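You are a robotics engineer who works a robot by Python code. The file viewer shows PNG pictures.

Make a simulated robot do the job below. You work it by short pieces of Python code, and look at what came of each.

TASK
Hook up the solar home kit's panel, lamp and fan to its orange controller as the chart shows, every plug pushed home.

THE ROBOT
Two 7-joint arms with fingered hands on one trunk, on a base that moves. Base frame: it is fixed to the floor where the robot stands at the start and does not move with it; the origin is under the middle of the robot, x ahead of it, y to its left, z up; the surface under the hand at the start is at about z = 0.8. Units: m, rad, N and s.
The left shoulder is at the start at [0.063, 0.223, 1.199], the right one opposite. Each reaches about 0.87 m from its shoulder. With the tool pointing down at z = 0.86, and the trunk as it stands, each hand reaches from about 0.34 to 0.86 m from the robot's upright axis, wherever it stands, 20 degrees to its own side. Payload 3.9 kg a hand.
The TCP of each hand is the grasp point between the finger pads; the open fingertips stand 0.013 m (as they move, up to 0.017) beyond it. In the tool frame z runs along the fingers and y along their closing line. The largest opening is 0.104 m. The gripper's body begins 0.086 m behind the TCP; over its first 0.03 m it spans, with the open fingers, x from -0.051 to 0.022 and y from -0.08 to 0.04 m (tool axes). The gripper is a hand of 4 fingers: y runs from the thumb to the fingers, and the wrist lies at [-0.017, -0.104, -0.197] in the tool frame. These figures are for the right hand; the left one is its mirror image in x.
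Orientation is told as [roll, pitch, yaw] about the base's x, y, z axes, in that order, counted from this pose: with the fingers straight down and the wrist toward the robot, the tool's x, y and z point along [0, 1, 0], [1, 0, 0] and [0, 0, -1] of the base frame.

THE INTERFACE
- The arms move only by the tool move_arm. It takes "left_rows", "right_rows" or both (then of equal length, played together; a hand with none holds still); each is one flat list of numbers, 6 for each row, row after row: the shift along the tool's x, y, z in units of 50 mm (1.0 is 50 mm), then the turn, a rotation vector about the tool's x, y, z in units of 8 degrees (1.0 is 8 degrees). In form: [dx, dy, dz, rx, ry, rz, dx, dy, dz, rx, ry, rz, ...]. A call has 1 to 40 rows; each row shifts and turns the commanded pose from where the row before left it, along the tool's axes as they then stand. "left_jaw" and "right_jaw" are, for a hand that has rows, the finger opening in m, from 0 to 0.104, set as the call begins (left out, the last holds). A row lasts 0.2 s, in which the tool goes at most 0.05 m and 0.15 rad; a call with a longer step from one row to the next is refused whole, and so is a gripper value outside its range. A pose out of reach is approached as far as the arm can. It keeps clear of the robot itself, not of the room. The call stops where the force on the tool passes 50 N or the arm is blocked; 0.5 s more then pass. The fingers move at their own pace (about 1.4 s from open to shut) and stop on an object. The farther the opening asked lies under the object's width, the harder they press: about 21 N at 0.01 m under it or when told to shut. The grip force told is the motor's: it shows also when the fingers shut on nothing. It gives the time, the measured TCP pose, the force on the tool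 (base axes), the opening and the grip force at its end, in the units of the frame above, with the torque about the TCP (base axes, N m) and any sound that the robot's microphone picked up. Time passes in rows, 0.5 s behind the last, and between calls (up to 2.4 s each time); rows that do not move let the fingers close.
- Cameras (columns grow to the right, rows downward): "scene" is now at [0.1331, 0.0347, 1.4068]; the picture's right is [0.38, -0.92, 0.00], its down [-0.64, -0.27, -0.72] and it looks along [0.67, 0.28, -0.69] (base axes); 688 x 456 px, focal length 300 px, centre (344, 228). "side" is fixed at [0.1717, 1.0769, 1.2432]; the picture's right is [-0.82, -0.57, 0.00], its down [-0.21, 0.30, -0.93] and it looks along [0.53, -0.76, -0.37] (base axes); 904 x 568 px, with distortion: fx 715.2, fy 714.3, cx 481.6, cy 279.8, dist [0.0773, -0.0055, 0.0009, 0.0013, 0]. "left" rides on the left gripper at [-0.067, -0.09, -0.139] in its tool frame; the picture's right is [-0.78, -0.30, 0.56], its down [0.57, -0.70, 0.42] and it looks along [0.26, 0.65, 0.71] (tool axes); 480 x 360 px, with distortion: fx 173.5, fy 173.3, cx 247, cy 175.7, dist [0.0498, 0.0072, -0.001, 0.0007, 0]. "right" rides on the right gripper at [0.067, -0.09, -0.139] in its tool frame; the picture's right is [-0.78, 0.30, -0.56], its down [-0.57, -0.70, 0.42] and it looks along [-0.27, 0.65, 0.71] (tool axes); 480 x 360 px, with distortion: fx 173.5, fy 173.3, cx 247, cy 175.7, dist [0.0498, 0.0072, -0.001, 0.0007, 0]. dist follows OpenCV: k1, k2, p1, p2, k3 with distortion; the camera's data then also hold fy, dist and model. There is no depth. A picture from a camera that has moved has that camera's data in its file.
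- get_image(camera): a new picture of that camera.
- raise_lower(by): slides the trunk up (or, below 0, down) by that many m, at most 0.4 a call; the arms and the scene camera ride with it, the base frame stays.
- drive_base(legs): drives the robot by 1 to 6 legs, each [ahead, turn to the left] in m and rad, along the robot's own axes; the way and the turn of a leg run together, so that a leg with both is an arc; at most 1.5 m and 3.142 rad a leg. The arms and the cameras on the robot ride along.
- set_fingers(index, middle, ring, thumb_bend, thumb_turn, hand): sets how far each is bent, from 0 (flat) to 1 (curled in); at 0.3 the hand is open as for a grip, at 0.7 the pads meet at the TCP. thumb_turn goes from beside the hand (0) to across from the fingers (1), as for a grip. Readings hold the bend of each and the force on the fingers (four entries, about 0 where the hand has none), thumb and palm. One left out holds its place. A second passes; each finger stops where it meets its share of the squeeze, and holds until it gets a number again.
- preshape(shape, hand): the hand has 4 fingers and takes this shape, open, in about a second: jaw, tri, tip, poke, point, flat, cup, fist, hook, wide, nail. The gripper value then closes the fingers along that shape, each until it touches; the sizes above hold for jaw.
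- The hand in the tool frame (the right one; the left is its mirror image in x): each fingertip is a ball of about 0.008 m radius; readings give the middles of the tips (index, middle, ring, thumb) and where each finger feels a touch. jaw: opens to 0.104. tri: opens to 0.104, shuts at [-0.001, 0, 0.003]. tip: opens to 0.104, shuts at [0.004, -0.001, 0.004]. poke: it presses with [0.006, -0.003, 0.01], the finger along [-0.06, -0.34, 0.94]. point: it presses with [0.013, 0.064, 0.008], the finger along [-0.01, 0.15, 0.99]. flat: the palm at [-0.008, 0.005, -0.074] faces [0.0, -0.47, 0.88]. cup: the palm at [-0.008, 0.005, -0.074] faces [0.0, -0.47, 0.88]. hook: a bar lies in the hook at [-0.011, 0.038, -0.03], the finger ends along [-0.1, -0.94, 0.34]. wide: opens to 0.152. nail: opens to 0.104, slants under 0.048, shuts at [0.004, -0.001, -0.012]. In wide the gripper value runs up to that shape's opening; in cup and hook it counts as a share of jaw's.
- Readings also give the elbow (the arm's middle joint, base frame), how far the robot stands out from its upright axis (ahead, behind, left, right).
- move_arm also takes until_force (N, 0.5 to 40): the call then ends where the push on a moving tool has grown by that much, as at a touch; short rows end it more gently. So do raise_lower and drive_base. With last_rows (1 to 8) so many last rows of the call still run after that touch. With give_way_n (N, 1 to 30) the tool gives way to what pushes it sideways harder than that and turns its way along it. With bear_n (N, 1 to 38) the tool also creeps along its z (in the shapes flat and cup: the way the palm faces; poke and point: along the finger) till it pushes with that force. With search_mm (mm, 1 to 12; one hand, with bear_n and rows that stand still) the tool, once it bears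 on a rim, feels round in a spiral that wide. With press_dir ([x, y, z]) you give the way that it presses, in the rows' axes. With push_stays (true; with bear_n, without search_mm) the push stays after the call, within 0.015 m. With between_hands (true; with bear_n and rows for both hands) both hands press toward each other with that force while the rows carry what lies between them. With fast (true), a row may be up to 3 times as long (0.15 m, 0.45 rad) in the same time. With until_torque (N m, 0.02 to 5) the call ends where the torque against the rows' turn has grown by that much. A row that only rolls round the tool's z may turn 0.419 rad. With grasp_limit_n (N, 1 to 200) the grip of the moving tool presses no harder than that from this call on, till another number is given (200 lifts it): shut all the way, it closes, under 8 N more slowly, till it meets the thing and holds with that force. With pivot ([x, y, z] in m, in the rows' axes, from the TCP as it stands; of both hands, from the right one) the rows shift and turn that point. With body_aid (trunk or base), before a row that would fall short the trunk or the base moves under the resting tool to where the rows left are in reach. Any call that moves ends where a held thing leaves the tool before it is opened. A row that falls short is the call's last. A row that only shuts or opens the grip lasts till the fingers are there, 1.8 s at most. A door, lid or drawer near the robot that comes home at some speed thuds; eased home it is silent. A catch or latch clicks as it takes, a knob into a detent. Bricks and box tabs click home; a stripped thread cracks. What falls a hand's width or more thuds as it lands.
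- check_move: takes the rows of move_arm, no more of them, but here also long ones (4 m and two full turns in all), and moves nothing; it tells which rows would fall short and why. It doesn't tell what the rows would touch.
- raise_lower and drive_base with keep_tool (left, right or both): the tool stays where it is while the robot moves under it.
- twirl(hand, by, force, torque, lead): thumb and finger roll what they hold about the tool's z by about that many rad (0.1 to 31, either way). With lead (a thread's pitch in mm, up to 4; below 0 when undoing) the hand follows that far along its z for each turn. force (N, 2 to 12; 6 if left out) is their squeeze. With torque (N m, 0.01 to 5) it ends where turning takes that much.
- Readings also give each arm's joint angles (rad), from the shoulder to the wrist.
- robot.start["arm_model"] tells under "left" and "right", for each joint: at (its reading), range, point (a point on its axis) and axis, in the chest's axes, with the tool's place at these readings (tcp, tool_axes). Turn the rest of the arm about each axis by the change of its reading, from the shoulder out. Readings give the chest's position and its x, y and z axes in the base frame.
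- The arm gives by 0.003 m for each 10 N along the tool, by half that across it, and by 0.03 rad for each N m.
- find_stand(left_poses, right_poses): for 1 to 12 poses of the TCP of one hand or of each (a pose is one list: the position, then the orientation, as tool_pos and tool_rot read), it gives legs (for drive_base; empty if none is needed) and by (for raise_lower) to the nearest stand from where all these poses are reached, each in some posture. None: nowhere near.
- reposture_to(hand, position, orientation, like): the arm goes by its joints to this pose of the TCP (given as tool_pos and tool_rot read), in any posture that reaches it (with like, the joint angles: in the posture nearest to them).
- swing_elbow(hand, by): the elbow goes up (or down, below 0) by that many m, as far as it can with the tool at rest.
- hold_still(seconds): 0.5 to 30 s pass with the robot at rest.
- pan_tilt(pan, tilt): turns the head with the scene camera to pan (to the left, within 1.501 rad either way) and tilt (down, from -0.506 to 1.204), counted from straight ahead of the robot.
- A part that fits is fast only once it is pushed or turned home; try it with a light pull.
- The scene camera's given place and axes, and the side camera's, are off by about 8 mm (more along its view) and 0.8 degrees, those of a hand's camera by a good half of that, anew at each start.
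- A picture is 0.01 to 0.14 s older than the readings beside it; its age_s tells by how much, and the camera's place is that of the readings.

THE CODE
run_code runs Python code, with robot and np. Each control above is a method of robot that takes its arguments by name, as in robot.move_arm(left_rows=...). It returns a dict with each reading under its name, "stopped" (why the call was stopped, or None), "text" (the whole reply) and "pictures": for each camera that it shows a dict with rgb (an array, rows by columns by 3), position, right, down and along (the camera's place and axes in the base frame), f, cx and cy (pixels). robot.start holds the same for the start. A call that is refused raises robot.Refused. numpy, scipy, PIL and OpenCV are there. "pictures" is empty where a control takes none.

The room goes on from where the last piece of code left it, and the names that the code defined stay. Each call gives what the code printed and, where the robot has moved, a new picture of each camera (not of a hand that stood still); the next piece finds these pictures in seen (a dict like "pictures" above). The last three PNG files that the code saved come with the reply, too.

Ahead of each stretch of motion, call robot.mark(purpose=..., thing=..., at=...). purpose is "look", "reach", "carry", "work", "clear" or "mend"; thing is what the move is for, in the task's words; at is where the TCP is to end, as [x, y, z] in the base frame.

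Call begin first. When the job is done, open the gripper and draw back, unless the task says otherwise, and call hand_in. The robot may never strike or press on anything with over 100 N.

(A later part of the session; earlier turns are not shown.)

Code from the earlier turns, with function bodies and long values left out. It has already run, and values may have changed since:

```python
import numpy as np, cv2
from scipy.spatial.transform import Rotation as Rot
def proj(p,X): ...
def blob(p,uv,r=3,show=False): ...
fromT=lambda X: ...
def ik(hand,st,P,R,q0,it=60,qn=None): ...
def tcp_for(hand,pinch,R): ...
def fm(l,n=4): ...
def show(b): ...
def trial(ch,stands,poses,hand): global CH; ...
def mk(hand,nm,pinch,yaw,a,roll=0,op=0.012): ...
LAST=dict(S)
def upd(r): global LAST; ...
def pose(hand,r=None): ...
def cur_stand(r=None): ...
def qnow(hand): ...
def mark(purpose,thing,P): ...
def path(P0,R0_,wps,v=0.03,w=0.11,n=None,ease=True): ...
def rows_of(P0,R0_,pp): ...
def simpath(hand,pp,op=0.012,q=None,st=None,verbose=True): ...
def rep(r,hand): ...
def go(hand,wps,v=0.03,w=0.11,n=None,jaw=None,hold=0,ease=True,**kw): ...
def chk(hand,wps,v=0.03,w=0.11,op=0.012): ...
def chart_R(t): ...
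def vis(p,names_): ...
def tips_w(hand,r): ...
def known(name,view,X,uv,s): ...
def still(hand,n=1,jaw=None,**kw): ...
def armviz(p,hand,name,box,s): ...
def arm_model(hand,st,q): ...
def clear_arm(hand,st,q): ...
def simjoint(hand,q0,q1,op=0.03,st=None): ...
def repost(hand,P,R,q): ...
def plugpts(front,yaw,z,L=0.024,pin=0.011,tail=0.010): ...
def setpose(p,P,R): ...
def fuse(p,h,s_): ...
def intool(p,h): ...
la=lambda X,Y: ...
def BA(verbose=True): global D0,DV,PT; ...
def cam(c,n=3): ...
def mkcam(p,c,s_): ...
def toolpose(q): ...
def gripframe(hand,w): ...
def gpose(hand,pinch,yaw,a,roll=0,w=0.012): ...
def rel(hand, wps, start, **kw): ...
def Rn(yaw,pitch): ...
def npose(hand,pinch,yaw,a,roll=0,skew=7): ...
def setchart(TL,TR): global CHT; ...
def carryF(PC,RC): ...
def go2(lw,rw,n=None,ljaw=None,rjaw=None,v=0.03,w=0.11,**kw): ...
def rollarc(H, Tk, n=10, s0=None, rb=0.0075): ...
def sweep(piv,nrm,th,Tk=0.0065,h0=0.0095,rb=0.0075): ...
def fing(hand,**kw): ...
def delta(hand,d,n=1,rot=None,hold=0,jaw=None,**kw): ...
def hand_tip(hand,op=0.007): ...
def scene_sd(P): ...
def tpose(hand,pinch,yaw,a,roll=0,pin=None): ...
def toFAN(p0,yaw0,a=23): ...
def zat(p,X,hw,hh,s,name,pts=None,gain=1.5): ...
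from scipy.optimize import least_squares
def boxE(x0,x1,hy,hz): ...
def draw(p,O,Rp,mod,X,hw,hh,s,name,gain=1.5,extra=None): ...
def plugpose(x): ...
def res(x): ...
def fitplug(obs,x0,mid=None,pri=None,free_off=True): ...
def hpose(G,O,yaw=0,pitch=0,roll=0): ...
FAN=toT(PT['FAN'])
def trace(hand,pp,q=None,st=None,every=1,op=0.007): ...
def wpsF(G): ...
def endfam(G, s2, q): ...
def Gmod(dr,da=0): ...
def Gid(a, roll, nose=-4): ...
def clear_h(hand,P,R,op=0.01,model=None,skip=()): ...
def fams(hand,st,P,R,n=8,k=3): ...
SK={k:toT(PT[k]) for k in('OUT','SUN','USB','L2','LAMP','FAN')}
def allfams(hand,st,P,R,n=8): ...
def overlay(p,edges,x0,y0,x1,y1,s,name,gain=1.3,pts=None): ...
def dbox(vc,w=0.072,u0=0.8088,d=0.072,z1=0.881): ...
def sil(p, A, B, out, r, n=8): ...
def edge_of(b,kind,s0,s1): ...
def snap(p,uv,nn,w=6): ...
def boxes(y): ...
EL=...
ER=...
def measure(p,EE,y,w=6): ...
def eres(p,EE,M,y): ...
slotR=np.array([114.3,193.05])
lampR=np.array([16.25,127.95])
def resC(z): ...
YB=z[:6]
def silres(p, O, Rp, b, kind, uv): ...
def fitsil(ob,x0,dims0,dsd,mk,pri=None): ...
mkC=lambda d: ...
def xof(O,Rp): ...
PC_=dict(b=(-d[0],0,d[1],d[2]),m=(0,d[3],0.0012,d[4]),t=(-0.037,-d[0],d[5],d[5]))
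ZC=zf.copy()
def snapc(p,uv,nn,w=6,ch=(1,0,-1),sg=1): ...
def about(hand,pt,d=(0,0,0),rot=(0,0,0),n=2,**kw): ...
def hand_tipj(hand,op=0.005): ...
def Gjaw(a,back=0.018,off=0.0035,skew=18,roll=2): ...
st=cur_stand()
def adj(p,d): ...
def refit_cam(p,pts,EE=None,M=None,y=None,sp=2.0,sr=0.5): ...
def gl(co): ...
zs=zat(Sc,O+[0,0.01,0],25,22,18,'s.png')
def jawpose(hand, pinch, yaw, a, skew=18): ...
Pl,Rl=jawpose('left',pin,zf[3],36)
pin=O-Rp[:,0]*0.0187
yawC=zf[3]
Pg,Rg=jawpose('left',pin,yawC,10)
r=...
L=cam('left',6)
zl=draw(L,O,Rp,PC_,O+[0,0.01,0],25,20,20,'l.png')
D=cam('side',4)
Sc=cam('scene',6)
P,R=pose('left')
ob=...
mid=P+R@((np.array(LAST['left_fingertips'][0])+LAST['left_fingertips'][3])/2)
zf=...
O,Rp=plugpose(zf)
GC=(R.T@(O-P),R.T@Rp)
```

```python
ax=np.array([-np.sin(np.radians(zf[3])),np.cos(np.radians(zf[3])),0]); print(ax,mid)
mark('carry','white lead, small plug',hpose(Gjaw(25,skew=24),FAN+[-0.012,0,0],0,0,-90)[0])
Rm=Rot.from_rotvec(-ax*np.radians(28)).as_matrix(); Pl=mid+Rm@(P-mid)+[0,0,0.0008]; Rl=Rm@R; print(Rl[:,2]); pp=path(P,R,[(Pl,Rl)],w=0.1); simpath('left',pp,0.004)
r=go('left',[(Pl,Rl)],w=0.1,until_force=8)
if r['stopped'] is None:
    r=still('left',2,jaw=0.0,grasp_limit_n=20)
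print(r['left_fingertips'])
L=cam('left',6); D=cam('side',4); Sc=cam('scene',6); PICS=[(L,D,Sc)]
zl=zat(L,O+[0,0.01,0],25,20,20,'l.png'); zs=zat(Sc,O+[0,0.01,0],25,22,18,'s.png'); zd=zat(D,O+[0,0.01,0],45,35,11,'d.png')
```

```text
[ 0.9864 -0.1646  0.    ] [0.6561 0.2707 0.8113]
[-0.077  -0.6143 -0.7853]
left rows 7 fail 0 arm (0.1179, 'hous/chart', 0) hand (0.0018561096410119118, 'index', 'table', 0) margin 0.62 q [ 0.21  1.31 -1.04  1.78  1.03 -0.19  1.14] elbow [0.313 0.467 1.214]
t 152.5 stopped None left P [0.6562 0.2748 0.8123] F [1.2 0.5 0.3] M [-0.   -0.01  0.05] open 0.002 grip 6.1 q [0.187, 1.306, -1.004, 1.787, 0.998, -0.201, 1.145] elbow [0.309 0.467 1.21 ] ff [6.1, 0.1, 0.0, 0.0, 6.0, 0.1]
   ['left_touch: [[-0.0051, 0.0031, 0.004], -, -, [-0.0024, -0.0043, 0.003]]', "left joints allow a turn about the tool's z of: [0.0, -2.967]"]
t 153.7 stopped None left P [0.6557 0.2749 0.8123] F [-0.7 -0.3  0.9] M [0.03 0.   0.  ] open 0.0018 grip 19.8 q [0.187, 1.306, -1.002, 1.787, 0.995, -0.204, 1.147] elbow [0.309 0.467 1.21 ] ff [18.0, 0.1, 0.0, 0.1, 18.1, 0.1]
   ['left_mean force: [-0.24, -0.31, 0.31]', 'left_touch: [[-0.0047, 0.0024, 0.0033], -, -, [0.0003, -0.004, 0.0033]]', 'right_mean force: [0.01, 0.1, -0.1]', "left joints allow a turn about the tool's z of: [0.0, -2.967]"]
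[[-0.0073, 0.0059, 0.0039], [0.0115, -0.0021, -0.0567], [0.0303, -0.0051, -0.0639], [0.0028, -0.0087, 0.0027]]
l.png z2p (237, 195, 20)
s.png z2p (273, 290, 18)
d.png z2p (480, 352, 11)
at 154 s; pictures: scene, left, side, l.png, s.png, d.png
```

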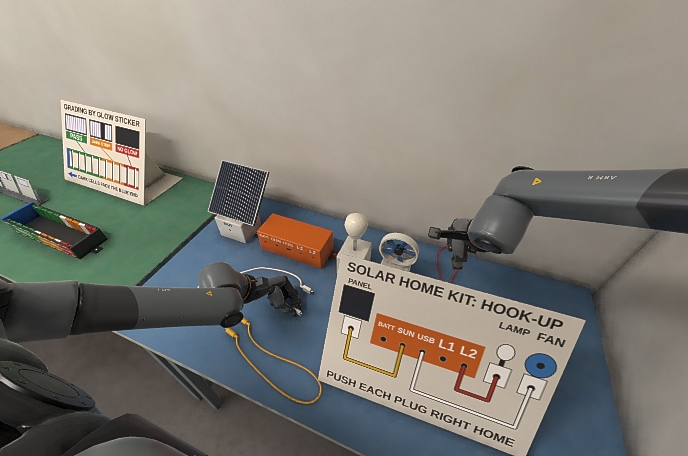

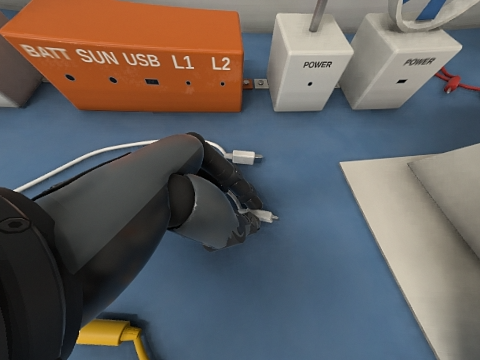

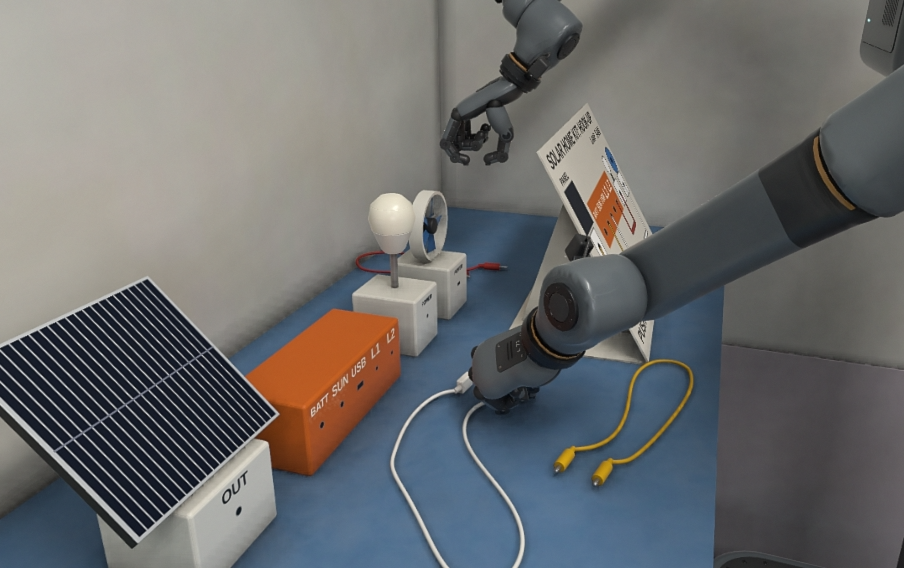

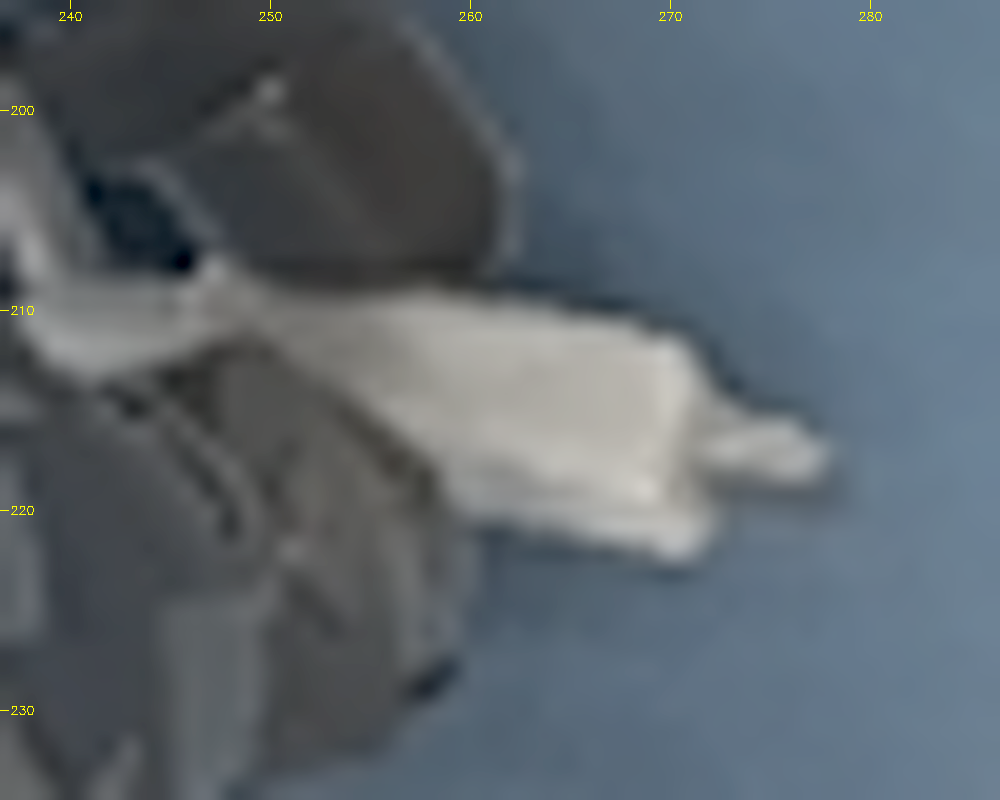

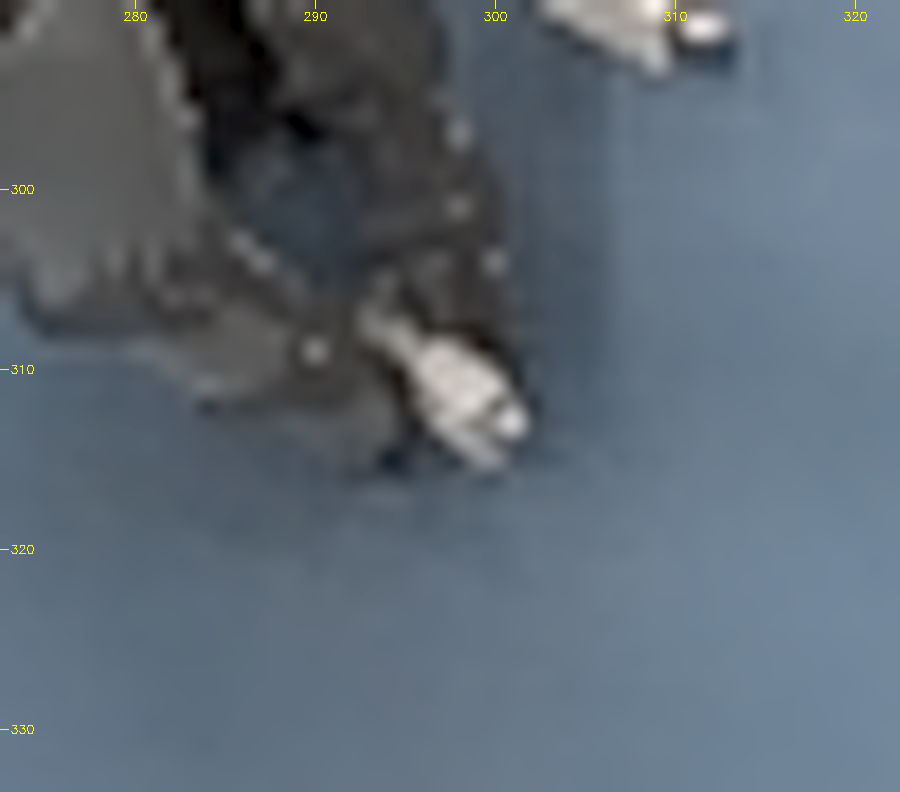

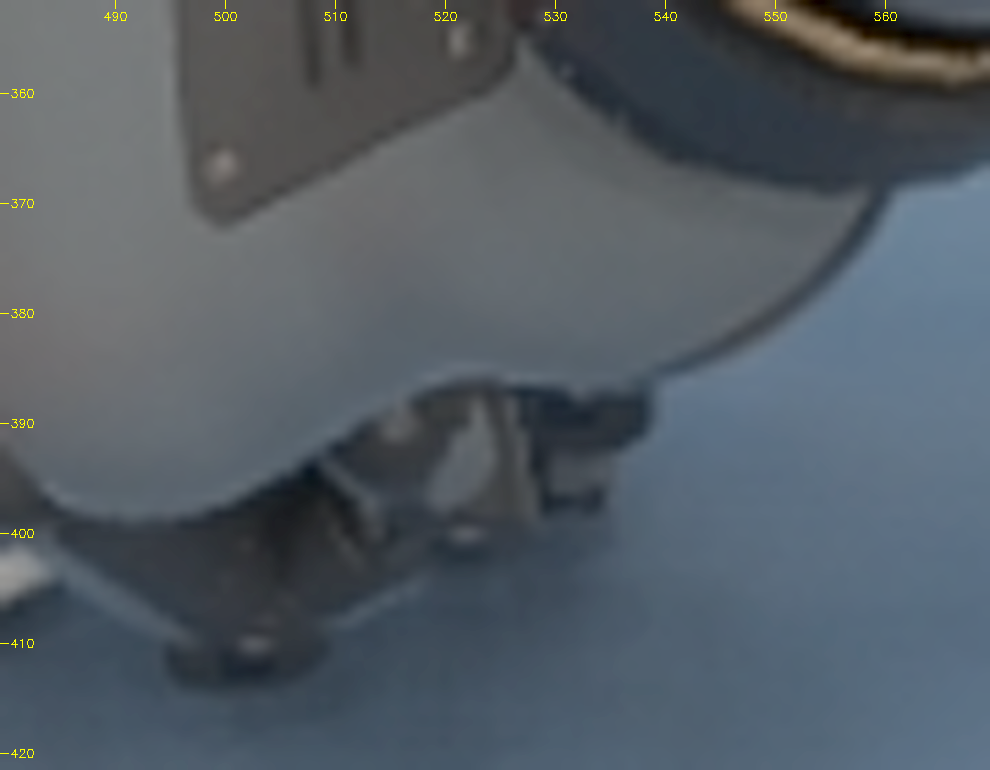

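```python
P,R=pose('left'); ft=np.array(LAST['left_fingertips']); mid=P+R@((ft[0]+ft[3])/2); nrm=(ft[0]-ft[3])/np.linalg.norm(ft[0]-ft[3])
ob=[(L,'b','*++',zl(*u),1) for u in[(440,288),(550,308),(650,332)]]+[(L,'b','*--',zl(*u),1) for u in[(490,530),(660,560)]]+[(L,'b','++*',zl(705,375),0.7),(L,'b','+*-',zl(718,525),0.6),(L,'m','+*+',zl(830,452),0.5),(L,'m','*++',zl(770,418),0.7),(L,'m','*-+',zl(760,478),0.5)]\
  +[(Sc,'b','*++',zs(*u),0.7) for u in[(455,335),(505,378)]]+[(Sc,'b','*--',zs(*u),0.7) for u in[(420,418),(478,467)]]
def fitall(ob,pts,x0,dims,mk,pri=None,dsd=0.1):
    def res(z):
        O,Rp=plugpose(z[:6]); B=mk(z[6:]/1000)
        o=[w*silres(p,O,Rp,B[b],k,uv) for p,b,k,uv,w in ob]+list((z[6:]-dims)/dsd*0.3)
        for p,X,uv,w in pts:
            X=np.array(X,float)
            if X.ndim==1: o+=list(w*(proj(p,fromT(O+Rp@X))-np.array(uv)))
            else:
                e=proj(p,fromT(O+X@Rp.T)); d=e[1]-e[0]; d/=np.linalg.norm(d); o.append(w*(d[0]*(uv[1]-e[0,1])-d[1]*(uv[0]-e[0,0])))
        if pri is not None: o+=list(pri(z[:6]))
        return np.array(o)
    f=least_squares(res,np.r_[x0,dims]); C=np.linalg.inv(f.jac.T@f.jac)*0.3**2
    print(np.round(f.x,1),'\nsd',np.round(np.sqrt(np.diag(C)),1)[:6],'\nres',np.round(f.fun,1)); return f.x
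DC=np.array([26,3.4,6.4,6.7,4.2,3.3])
pts=[(L,[-0.0004,-0.003,0.006],zl(655,490),0.7),(L,[-0.0004,0.003,0.006],zl(678,352),0.7),(L,[[0,-0.003,0.006],[-0.02,-0.003,0.006]],zl(520,462),0.7),(Sc,[0.006,0,0.004],zs(512,420),0.7)]
zf=fitall(ob,pts,np.r_[652,252,812,-108,12,-5],DC,mkC,pri=lambda x:[plugpose(x)[1][:,1]@(mid-plugpose(x)[0])/0.004]+list(np.cross(plugpose(x)[1][:,1],R@nrm)/np.radians(15)))
O,Rp=plugpose(zf); GC=(R.T@(O-P),R.T@Rp); print('pinch in plug',Rp.T@(mid-O),'plug in tool',*GC); print('skew',np.degrees(np.arcsin(-GC[1][0,1])))
draw(L,O,Rp,PC_,O+[0,0.01,0],25,20,20,'l.png'); draw(Sc,O,Rp,PC_,O,25,22,18,'s.png');
for dx in(-0.01,0):
    Pq,Rq=hpose(GC,FAN+[dx,0,0],0,0,-90); q,ok=ik('left',st,Pq,Rq,[0.45,0.7,-0.75,1.4,1.6,-0.8,2.1])
    print(ok,np.round(q,1),clear_arm('left',st,q),fm(clear_h('left',Pq,Rq,0.002,hand_tipj),8),np.round(Pq+Rq@[-0.067,-0.09,-0.139],3))
```

```text
[ 647.8  256.   819.9 -112.8   20.3    1.5   26.     3.6    6.5    6.7    4.2    3.3] 
sd [0.5 0.4 1.6 1.5 2.6 1.6] 
res [ 0.3  0.4  0.2  0.4  0.   0.1  0.1 -0.1  0.1  0.1  0.5  0.3 -0.1  0.  -0.   0.5  0.2 -0.   0.   0.   0.  -0.5  0.3 -0.1 -0.5 -0.5  0.   0.2 -0.1 -0.1  0.3]
pinch in plug [-0.0184  0.0007 -0.0024] plug in tool [-0.0163 -0.0132  0.0061] [[-0.7479 -0.5889 -0.3063]
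 [-0.6026  0.7959 -0.0589]
 [ 0.2784  0.1406 -0.9501]]
skew 36.08127620910255
l.png z2p (236, 198, 20)
s.png z2p (274, 290, 18)
True [ 0.7  0.6 -0.7  1.   1.9 -1.3  2.3] (0.023, 'hous/lamp') cam/lamp 4 index/table 13 thumb/fan 15 palm/lamp 19 thumb/lamp 19 palm/table 22 index/fan 22 curl/foot 25 [0.843 0.224 0.897]
True [ 0.7  0.5 -0.7  0.9  1.9 -1.3  2.2] (0.013, 'hous/lamp') cam/lamp 4 thumb/fan 5 thumb/lamp 9 palm/lamp 10 index/fan 12 index/table 13 palm/table 22 wrist/lamp 22 [0.853 0.224 0.897]
at 154 s; pictures: l.png, s.png
```

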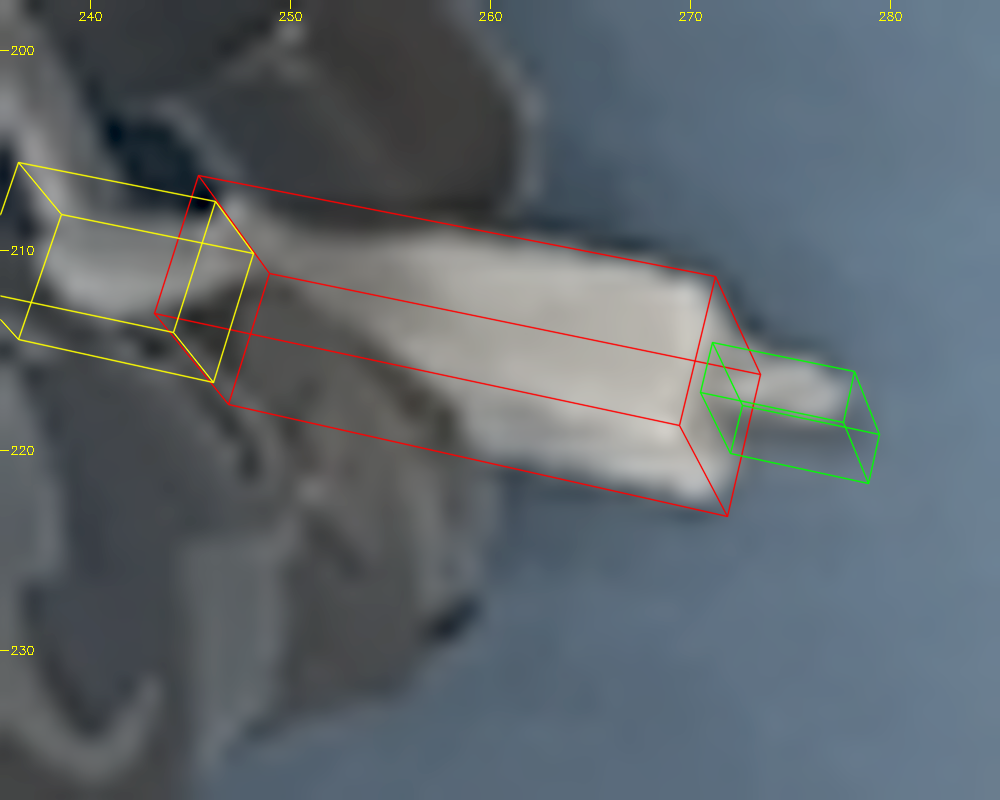

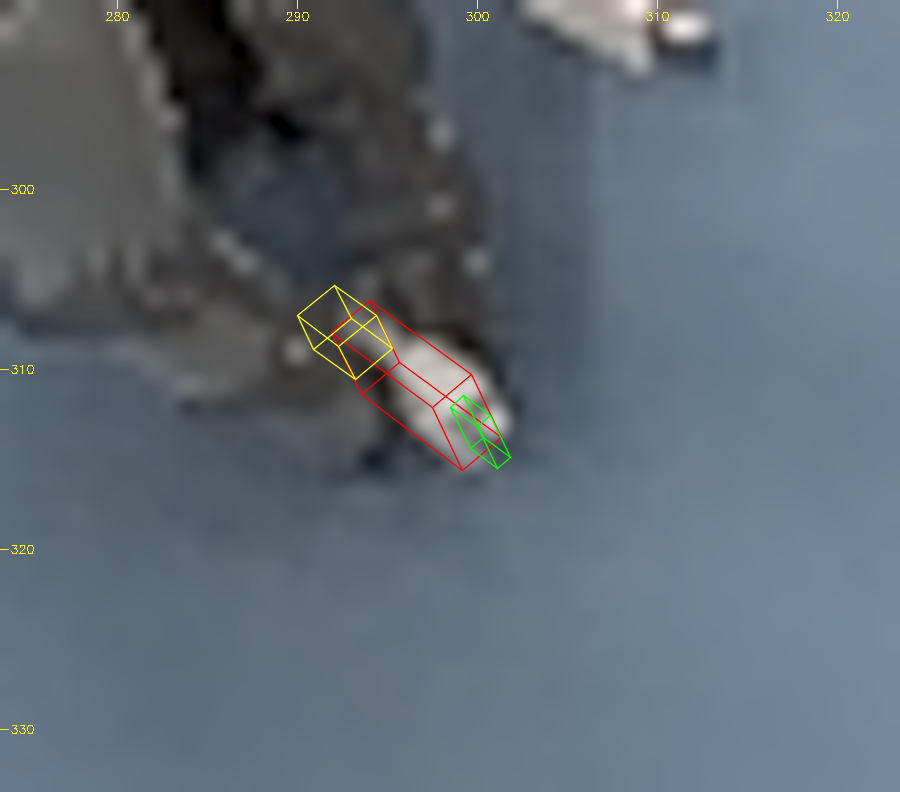

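```python
r=fing('left',thumb_turn=0.95)
L=cam('left',6); Sc=cam('scene',6); PICS.append((L,Sc))
zl=zat(L,O+[0,0.01,0],25,20,20,'l.png'); zs=zat(Sc,O+[0,0.01,0],25,22,18,'s.png')
```

```text
tips [-0.0072, 0.0072, 0.0038] [-0.0038, -0.0101, 0.0029] bend [0.7, 1.0, 1.0, 0.69, 1.0] open 0.0031 ff [21.2, 0.0, 0.0, 0.0, 21.1, 0.0] touch [[-0.0074, 0.0029, 0.0034], None, None, [-0.005, -0.0047, 0.0033]] grip 20.7 None
l.png z2p (236, 198, 20)
s.png z2p (270, 289, 18)
at 156 s; pictures: scene, side, l.png, s.png
```

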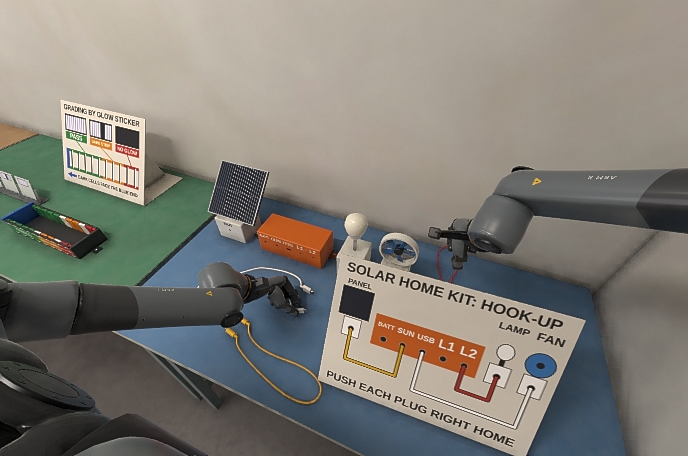

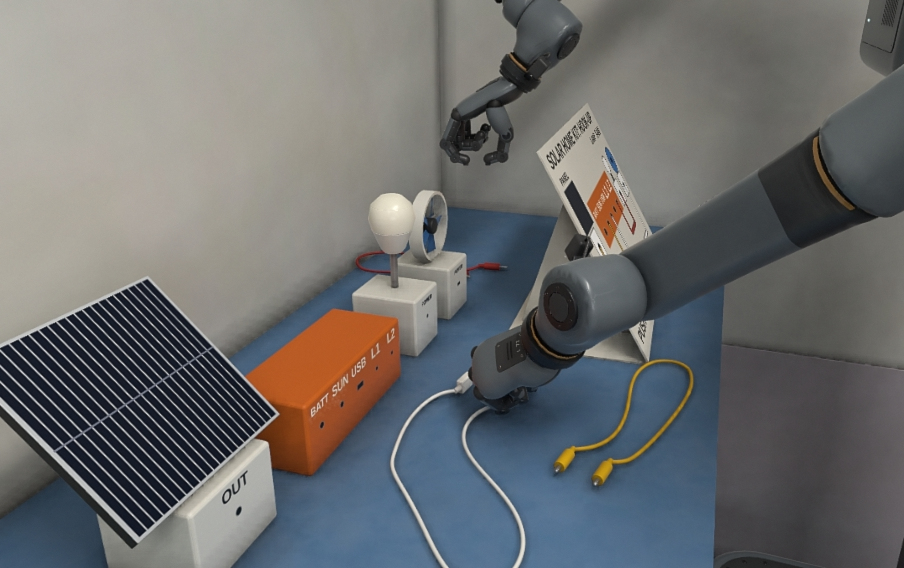

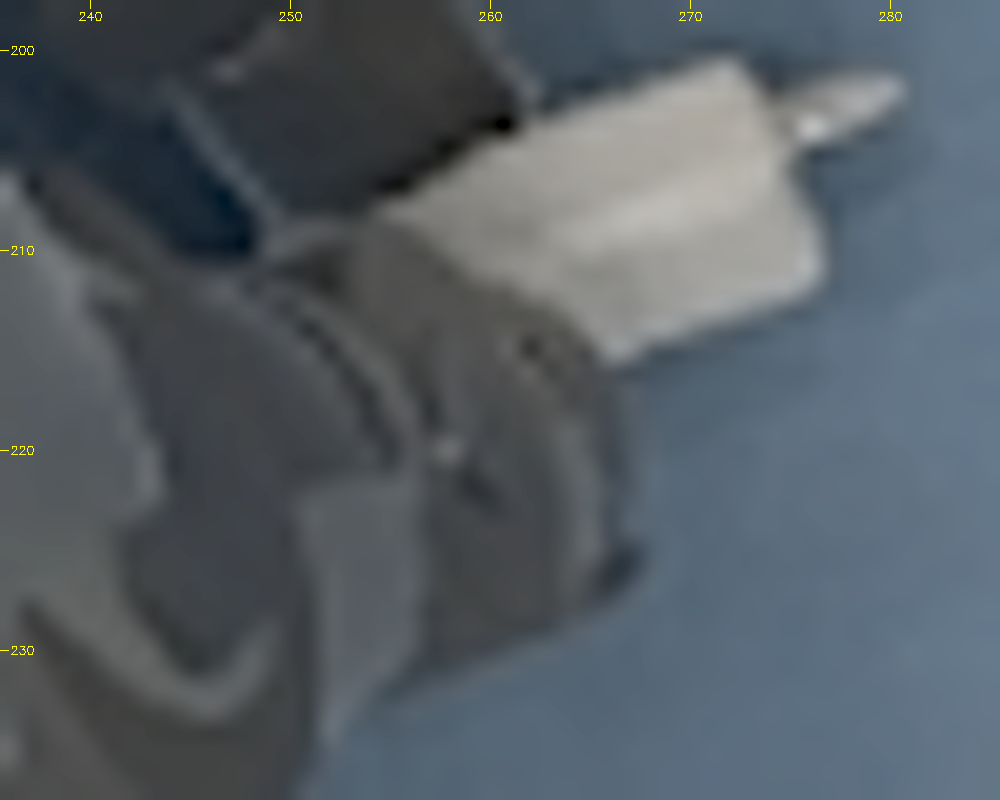

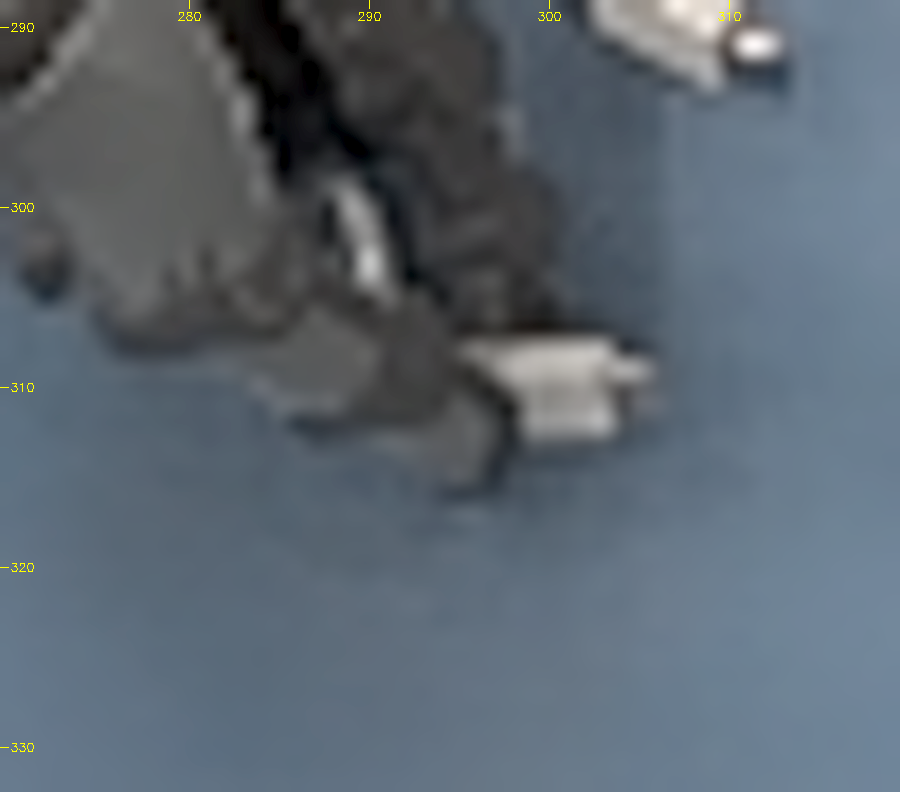

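```python
P,R=pose('left'); ft=np.array(LAST['left_fingertips']); mid=P+R@((ft[0]+ft[3])/2); nrm=(ft[0]-ft[3])/np.linalg.norm(ft[0]-ft[3])
ob=[(L,'b','*++',zl(*u),1) for u in[(540,122),(620,92),(700,65)]]+[(L,'b','*--',zl(*u),1) for u in[(630,362),(780,305)]]+[(L,'b','+*+',zl(760,88),0.7),(L,'b','+-*',zl(815,225),0.7),(L,'m','+*+',zl(902,88),0.5),(L,'m','*++',zl(850,78),0.7),(L,'m','*-+',zl(850,128),0.5)]\
  +[(Sc,'b','*++',zs(*u),0.7) for u in[(480,336),(600,336)]]+[(Sc,'b','*--',zs(*u),0.7) for u in[(535,440),(605,440)]]+[(Sc,'b','+-*',zs(618,420),0.7),(Sc,'m','+*+',zs(652,370),0.5)]
pts=[(L,[[0,-0.003,0.006],[-0.02,-0.003,0.006]],zl(650,215),0.7),(L,[[0,-0.003,0.006],[-0.02,-0.003,0.006]],zl(740,182),0.7)]
zf=fitall(ob,pts,np.r_[657,251,818,-85,18,0],DC,mkC,pri=lambda x:[plugpose(x)[1][:,1]@(mid-plugpose(x)[0])/0.004]+list(np.cross(plugpose(x)[1][:,1],R@nrm)/np.radians(15)))
O,Rp=plugpose(zf); GC=(R.T@(O-P),R.T@Rp); print('pinch in plug',Rp.T@(mid-O),'plug in tool',*GC); print('skew',np.degrees(np.arcsin(-GC[1][0,1])))
draw(L,O,Rp,PC_,O+[0,0.01,0],25,20,20,'l.png'); draw(Sc,O,Rp,PC_,O,25,22,18,'s.png');
for dx in(-0.01,0):
    Pq,Rq=hpose(GC,FAN+[dx,0,0],0,0,-90); q,ok=ik('left',st,Pq,Rq,[0.45,0.7,-0.75,1.4,1.6,-0.8,2.1])
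    print(ok,np.round(q,1),clear_arm('left',st,q),fm(clear_h('left',Pq,Rq,0.002,hand_tip),8),np.round(Pq+Rq@[-0.067,-0.09,-0.139],3))
wf=[hpose(GC,[0.675,0.245,0.865],-75,10,-12),hpose(GC,[0.735,0.215,0.885],-35,0,-52),hpose(GC,[0.775,0.16,0.875],-10,0,-84),hpose(GC,[0.788,0.10,0.857],-1,0,-89),hpose(GC,FAN+[-0.0135,0,0.001],0,0,-90)]
trace('left',path(P,R,wf),every=3,op=0.003)
```

```text
[658.9 250.7 820.  -80.4  21.9 -16.3  26.    3.5   6.5   6.7   4.2   3.3] 
sd [0.4 0.4 1.3 1.9 4.1 1.8] 
res [ 0.2  0.2  0.2  0.3  0.   0.1 -0.  -0.2  0.1 -0.1  0.2  0.1  0.1  0.1  0.2  0.3  0.   0.3  0.2 -0.   0.   0.  -0.3 -0.2  0.  -0.  -0.3 -0.1]
pinch in plug [-0.0192  0.0001  0.0003] plug in tool [-0.0238 -0.0041  0.0084] [[-0.9599 -0.1065 -0.2593]
 [-0.1282  0.9894  0.0685]
 [ 0.2493  0.099  -0.9634]]
skew 6.111578613353569
l.png z2p (240, 186, 20)
s.png z2p (278, 288, 18)
True [ 0.5  0.7 -0.8  1.3  1.7 -0.9  2. ] (0.0258, 'hous/chart') index/table 11 curl/table 12 curl/foot 14 cam/lamp 14 palm/foot 17 palm/table 17 thumb/fan 18 index/fan 20 [0.814 0.214 0.941]
True [ 0.5  0.7 -0.8  1.3  1.7 -0.9  2. ] (0.0333, 'hous/chart') cam/lamp 7 thumb/fan 8 index/fan 10 index/table 11 curl/table 12 curl/foot 15 palm/table 17 palm/foot 19 [0.824 0.214 0.941]
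0 True [ 0.12  1.29 -0.91  1.82  0.87 -0.27  1.24] (0.1491, 'hous/table') index/table 12 thumb/table 15 curl/table 17 [0.3  0.47 1.21]
3 True [ 0.02  1.23 -0.7   1.98  0.55 -0.68  1.53] (0.1294, 'hous/chart') index/table 52 thumb/table 56 curl/table 67 [0.28 0.46 1.19]
6 True [ 0.2   1.18 -0.72  1.93  0.86 -0.94  1.59] (0.0956, 'hous/chart') index/table 59 thumb/table 66 cam/chart 67 [0.32 0.45 1.19]
9 True [ 0.35  1.09 -0.71  1.81  1.1  -1.17  1.69] (0.069, 'hous/chart') index/table 65 index/ctl 67 palm/ctl 75 [0.36 0.44 1.17]
12 True [ 0.44  0.99 -0.68  1.64  1.31 -1.3   1.78] (0.0709, 'hous/chart') index/ctl 54 palm/ctl 60 index/lamp 65 [0.39 0.42 1.16]
15 True [ 0.43  0.88 -0.6   1.49  1.49 -1.27  1.82] (0.0852, 'hous/chart') index/ctl 44 palm/ctl 47 index/lamp 50 [0.39 0.4  1.14]
18 True [ 0.41  0.77 -0.55  1.38  1.61 -1.2   1.89] (0.0832, 'hous/chart') thumb/lamp 39 index/table 39 index/lamp 41 [0.39 0.37 1.12]
21 True [ 0.39  0.63 -0.59  1.38  1.53 -1.02  2.04] (0.0293, 'hous/chart') index/table 16 curl/table 17 curl/foot 18 [0.39 0.34 1.09]
22 True [ 0.41  0.6  -0.61  1.36  1.52 -1.01  2.05] (0.0228, 'hous/chart') index/table 12 curl/table 13 curl/foot 15 [0.4  0.34 1.09]
at 156 s; pictures: l.png, s.png
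```

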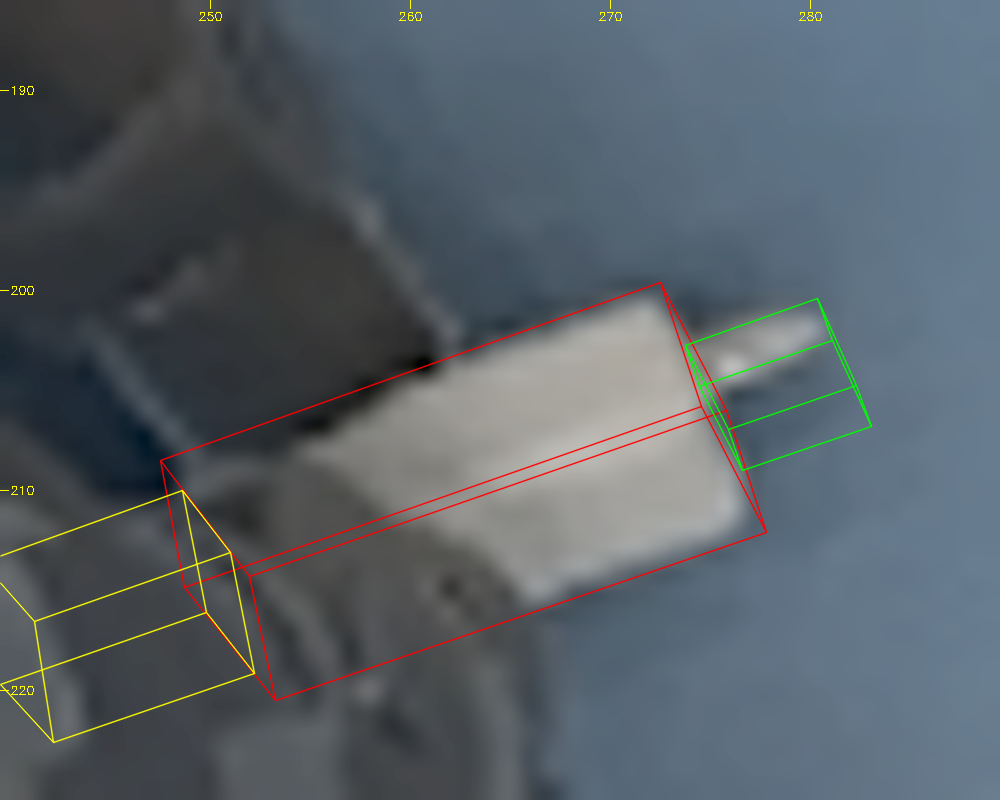

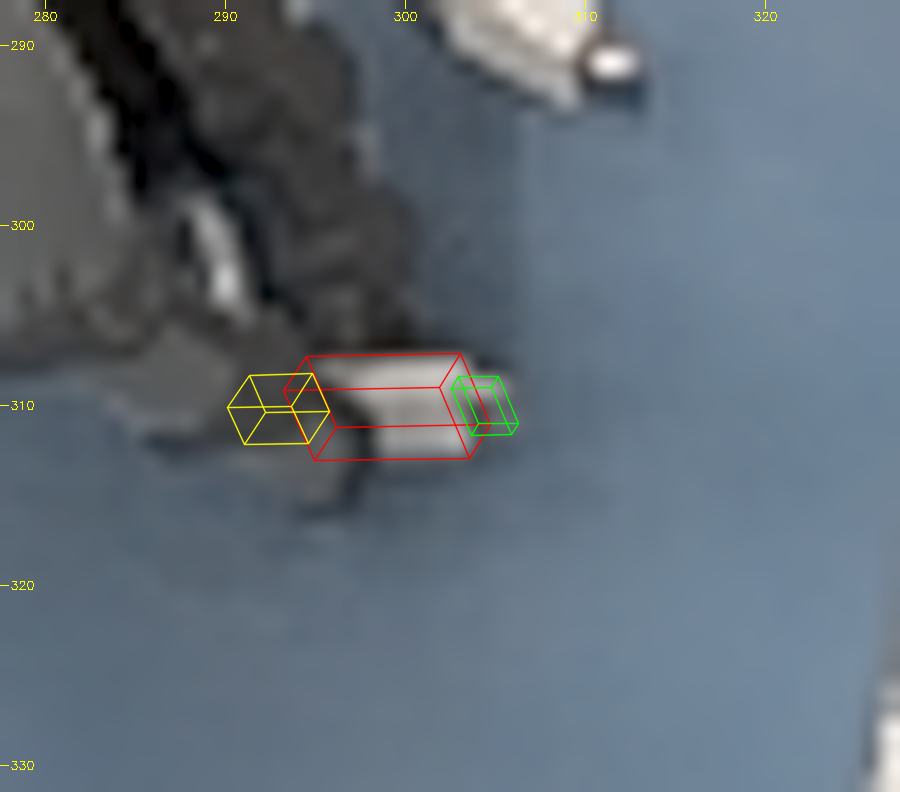

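```python
wf=wf[:3]+[hpose(GC,[0.788,0.092,0.854],0,0,-90)]
r=go('left',wf)
print(r['left_fingertips'])
L=cam('left',6); Rr=cam('right',8); PICS.append((L,Rr))
P,R=pose('left'); O=P+R@GC[0]; Rp=R@GC[1]
MR=measure(Rr,ER,YB,4); slotR=np.array(blob(Rr,slotR,5))+[0.27,-0.17]; print(slotR); lampR=np.array(blob(Rr,lampR,3)); Ra=refit_cam(Rr,[(FAN,slotR,0.2),(SK['LAMP'],lampR,0.3)],ER,MR,YB)
ML=measure(L,EL,YB,4); La=refit_cam(L,[],EL,ML,YB); print([np.round(o,1) for o in eres(La,EL,ML,YB)])
zr=zat(Ra,O+[-0.01,0,0],32,24,16,'r.png',gain=1.5); zl=zat(La,O,25,20,20,'l.png',gain=1.5)
```

```text
t 160.4 stopped None left P [0.7629 0.094  0.8529] F [0.4 0.6 0.3] M [ 0.   -0.03  0.  ] open 0.0031 grip 19.7 q [0.36, 0.653, -0.559, 1.408, 1.541, -1.037, 2.032] elbow [0.383 0.346 1.091] ff [20.2, 0.0, 0.0, 0.1, 20.0, 0.0]
   ['left_touch: [[-0.0071, 0.0023, 0.0038], -, -, [-0.0056, -0.0049, 0.0032]]', "left joints allow a turn about the tool's z of: [1.047, -0.873]"]
[[-0.0072, 0.0072, 0.0038], [0.0115, -0.0021, -0.0567], [0.0303, -0.0051, -0.0639], [-0.0061, -0.0094, 0.0034]]
[114.66   192.3735]
cam adj [-0.94 -1.19 -0.58  0.18 -0.24  0.1 ] rms 0.31
cam adj [ 0.31 -0.15  0.99  0.04  0.05  0.16] rms 1.27
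[array([-0.1, -0.1,  0. ,  0.1,  0. , -0.2,  0. ,  0.1]), array([-0.2, -0.1, -0.1, -0. ,  0.1,  0.2,  0. ,  0. ]), array([ 0.5,  0.3,  0.5,  0.6,  0.5, -3.5, -2.8,  3.8]), array([ 0.1, -0.1, -0. ,  0.1,  0.2, -0. ,  0.1, -0.1]), array([ 0.1,  0. , -0.1,  0. ,  0.1, -0.2, -0.1,  0. ])]
r.png z2p (36, 170, 16)
l.png z2p (247, 184, 20)
at 160 s; pictures: scene, left, side, r.png, l.png
```

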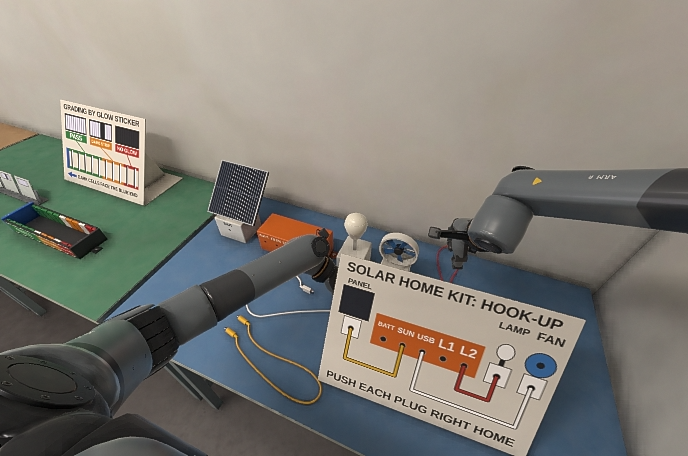

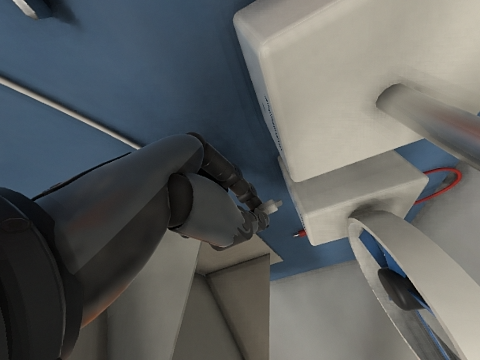

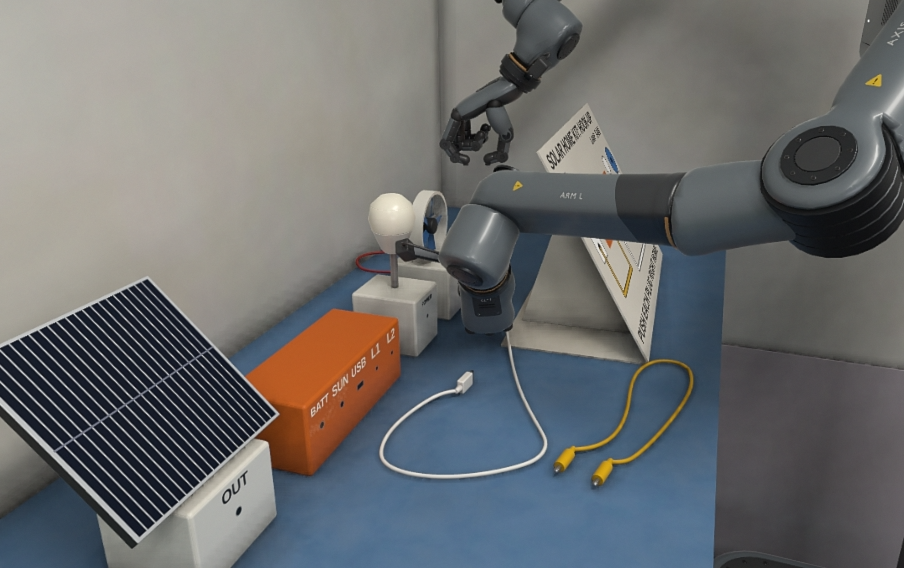

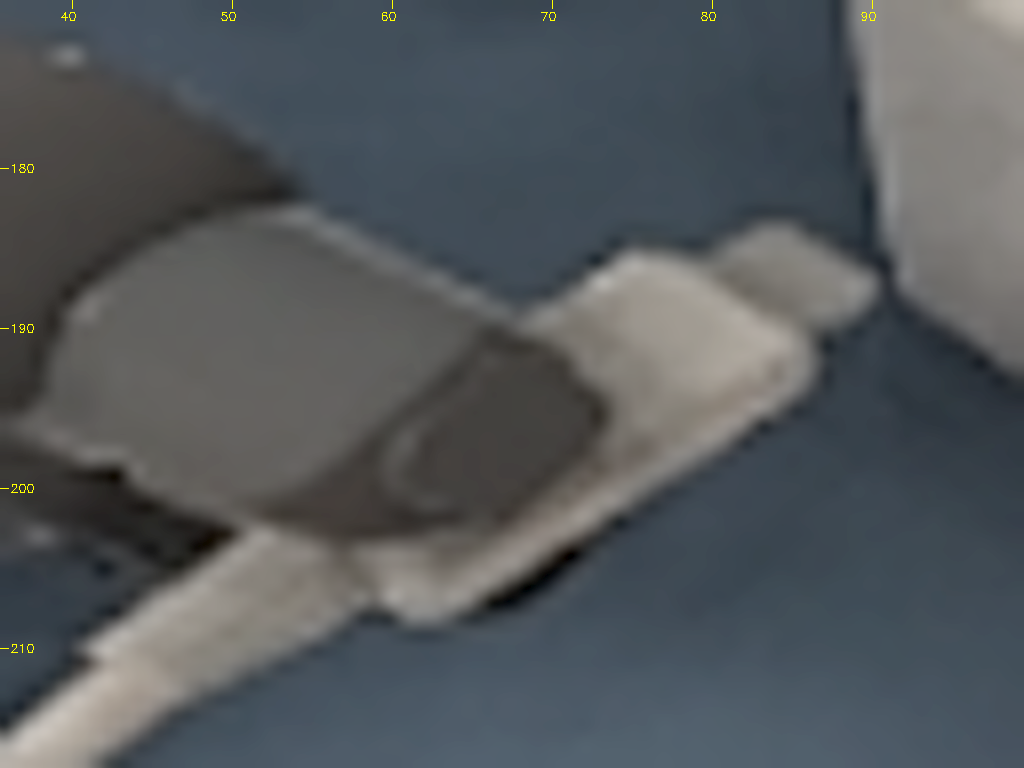

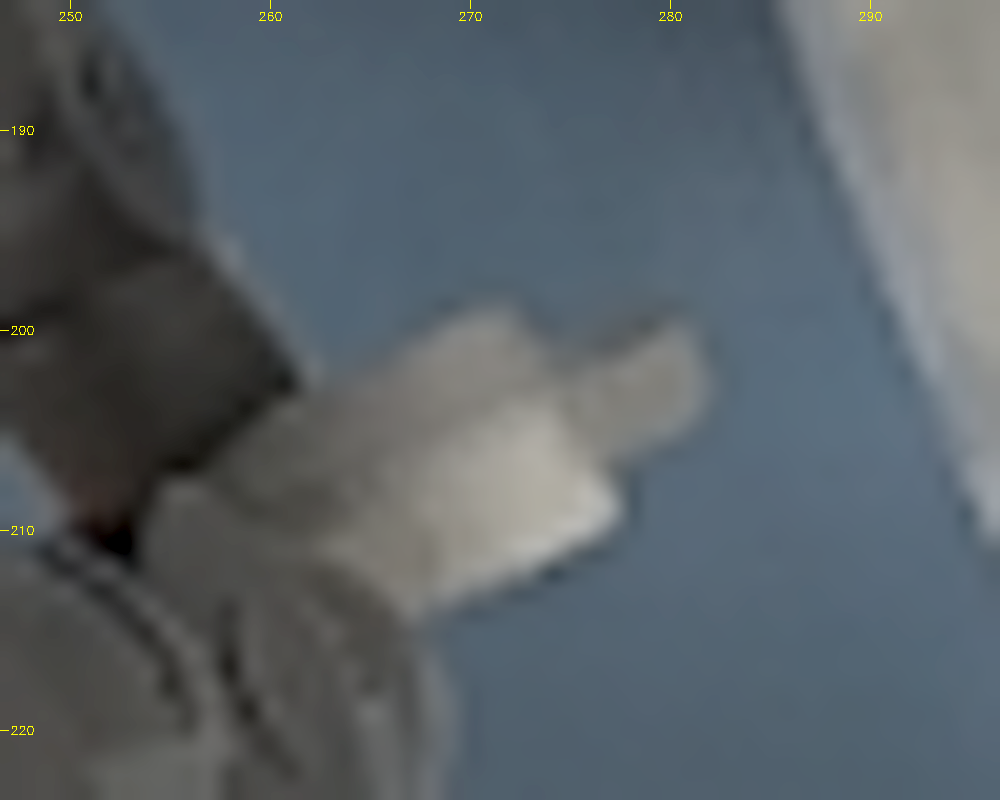

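```python
EL3=[EL[0],EL[1],('lamp','*+-',0.815,0.823),EL[3],EL[4]]
ML=measure(L,EL3,YB,3); La=refit_cam(L,[],EL3,ML,YB); print([np.round(o.mean(),1) for o in eres(La,EL3,ML,YB)])
ob=[(Ra,'b','*+-',zr(*u),1) for u in[(460,612),(620,515),(790,405)]]+[(Ra,'b','*-+',zr(*u),1) for u in[(530,316),(600,268)]]+[(Ra,'m','*-+',zr(*u),1) for u in[(720,252),(755,228)]]+[(Ra,'m','*+-',zr(*u),0.7) for u in[(835,330),(865,308)]]+[(Ra,'m','+-*',zr(*u),1) for u in[(805,228),(865,268)]]\
 +[(Ra,'t','*-+',zr(*u),1) for u in[(110,628),(210,555)]]+[(Ra,'t','*+-',zr(*u),1) for u in[(210,692),(330,628)]]+[(Ra,'b','+-*',zr(685,255),0.7),(Ra,'b','+*-',zr(820,360),0.5),(Ra,'b','-+*',zr(390,615),0.5)]\
 +[(La,'b','*++',zl(*u),1) for u in[(330,395),(400,350),(455,315)]]+[(La,'b','*--',zl(*u),1) for u in[(440,608),(520,575),(595,540)]]+[(La,'m','*++',zl(*u),0.4) for u in[(590,345),(650,315)]]+[(La,'m','*--',zl(*u),1) for u in[(630,460),(680,435)]]+[(La,'m','+*+',zl(697,335),0.7),(La,'m','+-*',zl(712,385),0.7),(La,'b','+*+',zl(535,330),0.7),(La,'b','+-*',zl(620,490),0.7)]
pts=[(La,[[0,-0.003,0.006],[-0.02,-0.003,0.006]],zl(520,405),0.5),(La,[[0,-0.003,0.006],[-0.02,-0.003,0.006]],zl(420,455),0.5)]
zf=fitall(ob,pts,xof(O,Rp),np.array([26,3.5,6.5,6.7,4.25,3.4]),mkC,dsd=0.15)
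O,Rp=plugpose(zf); GC=(R.T@(O-P),R.T@Rp); print('plug in tool',*GC)
draw(Ra,O,Rp,PC_,O+[-0.01,0,0],32,24,16,'r.png'); draw(La,O,Rp,PC_,O,25,20,20,'l.png');
for dx in(-0.009,0):
    Pq,Rq=hpose(GC,FAN+[dx,0,0],0,0,-90); q,ok=ik('left',st,Pq,Rq,qnow('left'))
    print(ok,np.round(q,1),clear_arm('left',st,q),fm(clear_h('left',Pq,Rq,0.002,hand_tip),8),np.round(Pq+Rq@[-0.067,-0.09,-0.139],3))
```

```text
cam adj [ 0.33 -0.29  0.8   0.01  0.05  0.15] rms 0.16
[np.float64(0.0), np.float64(-0.0), np.float64(-0.0), np.float64(0.0), np.float64(0.0)]
[790.6  90.  852.5   1.5  -6.1 -92.4  26.1   3.5   6.5   6.7   4.3   3.4] 
sd [0.2 0.1 0.1 0.5 1.1 2. ] 
res [-0.   0.2  0.1 -0.2  0.3  0.   0.2  0.1 -0.  -0.2 -0.4 -0.4  0.5 -0.3  0.2 -0.  -0.2  0.4 -0.5  0.   0.4 -0.2  0.   0.  -0.3 -0.3  0.1  0.1  0.4  0.1  0.3
  0.3  0.1  0.   0.1 -0.   0.1  0.   0.2  0.1]
plug in tool [-0.0255 -0.0035  0.0109] [[-0.9712  0.0061 -0.2382]
 [-0.0208  0.9937  0.1103]
 [ 0.2373  0.1121 -0.9649]]
r.png z2p (40, 170, 16)
l.png z2p (249, 184, 20)
True [ 0.4  0.6 -0.6  1.4  1.5 -1.   2. ] (0.0171, 'hous/chart') curl/foot 9 curl/table 9 index/table 11 palm/foot 12 cam/lamp 16 palm/table 17 thumb/fan 20 index/fan 20 [0.806 0.211 0.949]
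True [ 0.4  0.6 -0.6  1.3  1.5 -1.   2. ] (0.0233, 'hous/chart') cam/lamp 9 curl/table 9 curl/foot 11 index/table 11 thumb/fan 11 index/fan 11 palm/foot 15 palm/table 17 [0.815 0.211 0.949]
at 160 s; pictures: r.png, l.png
```

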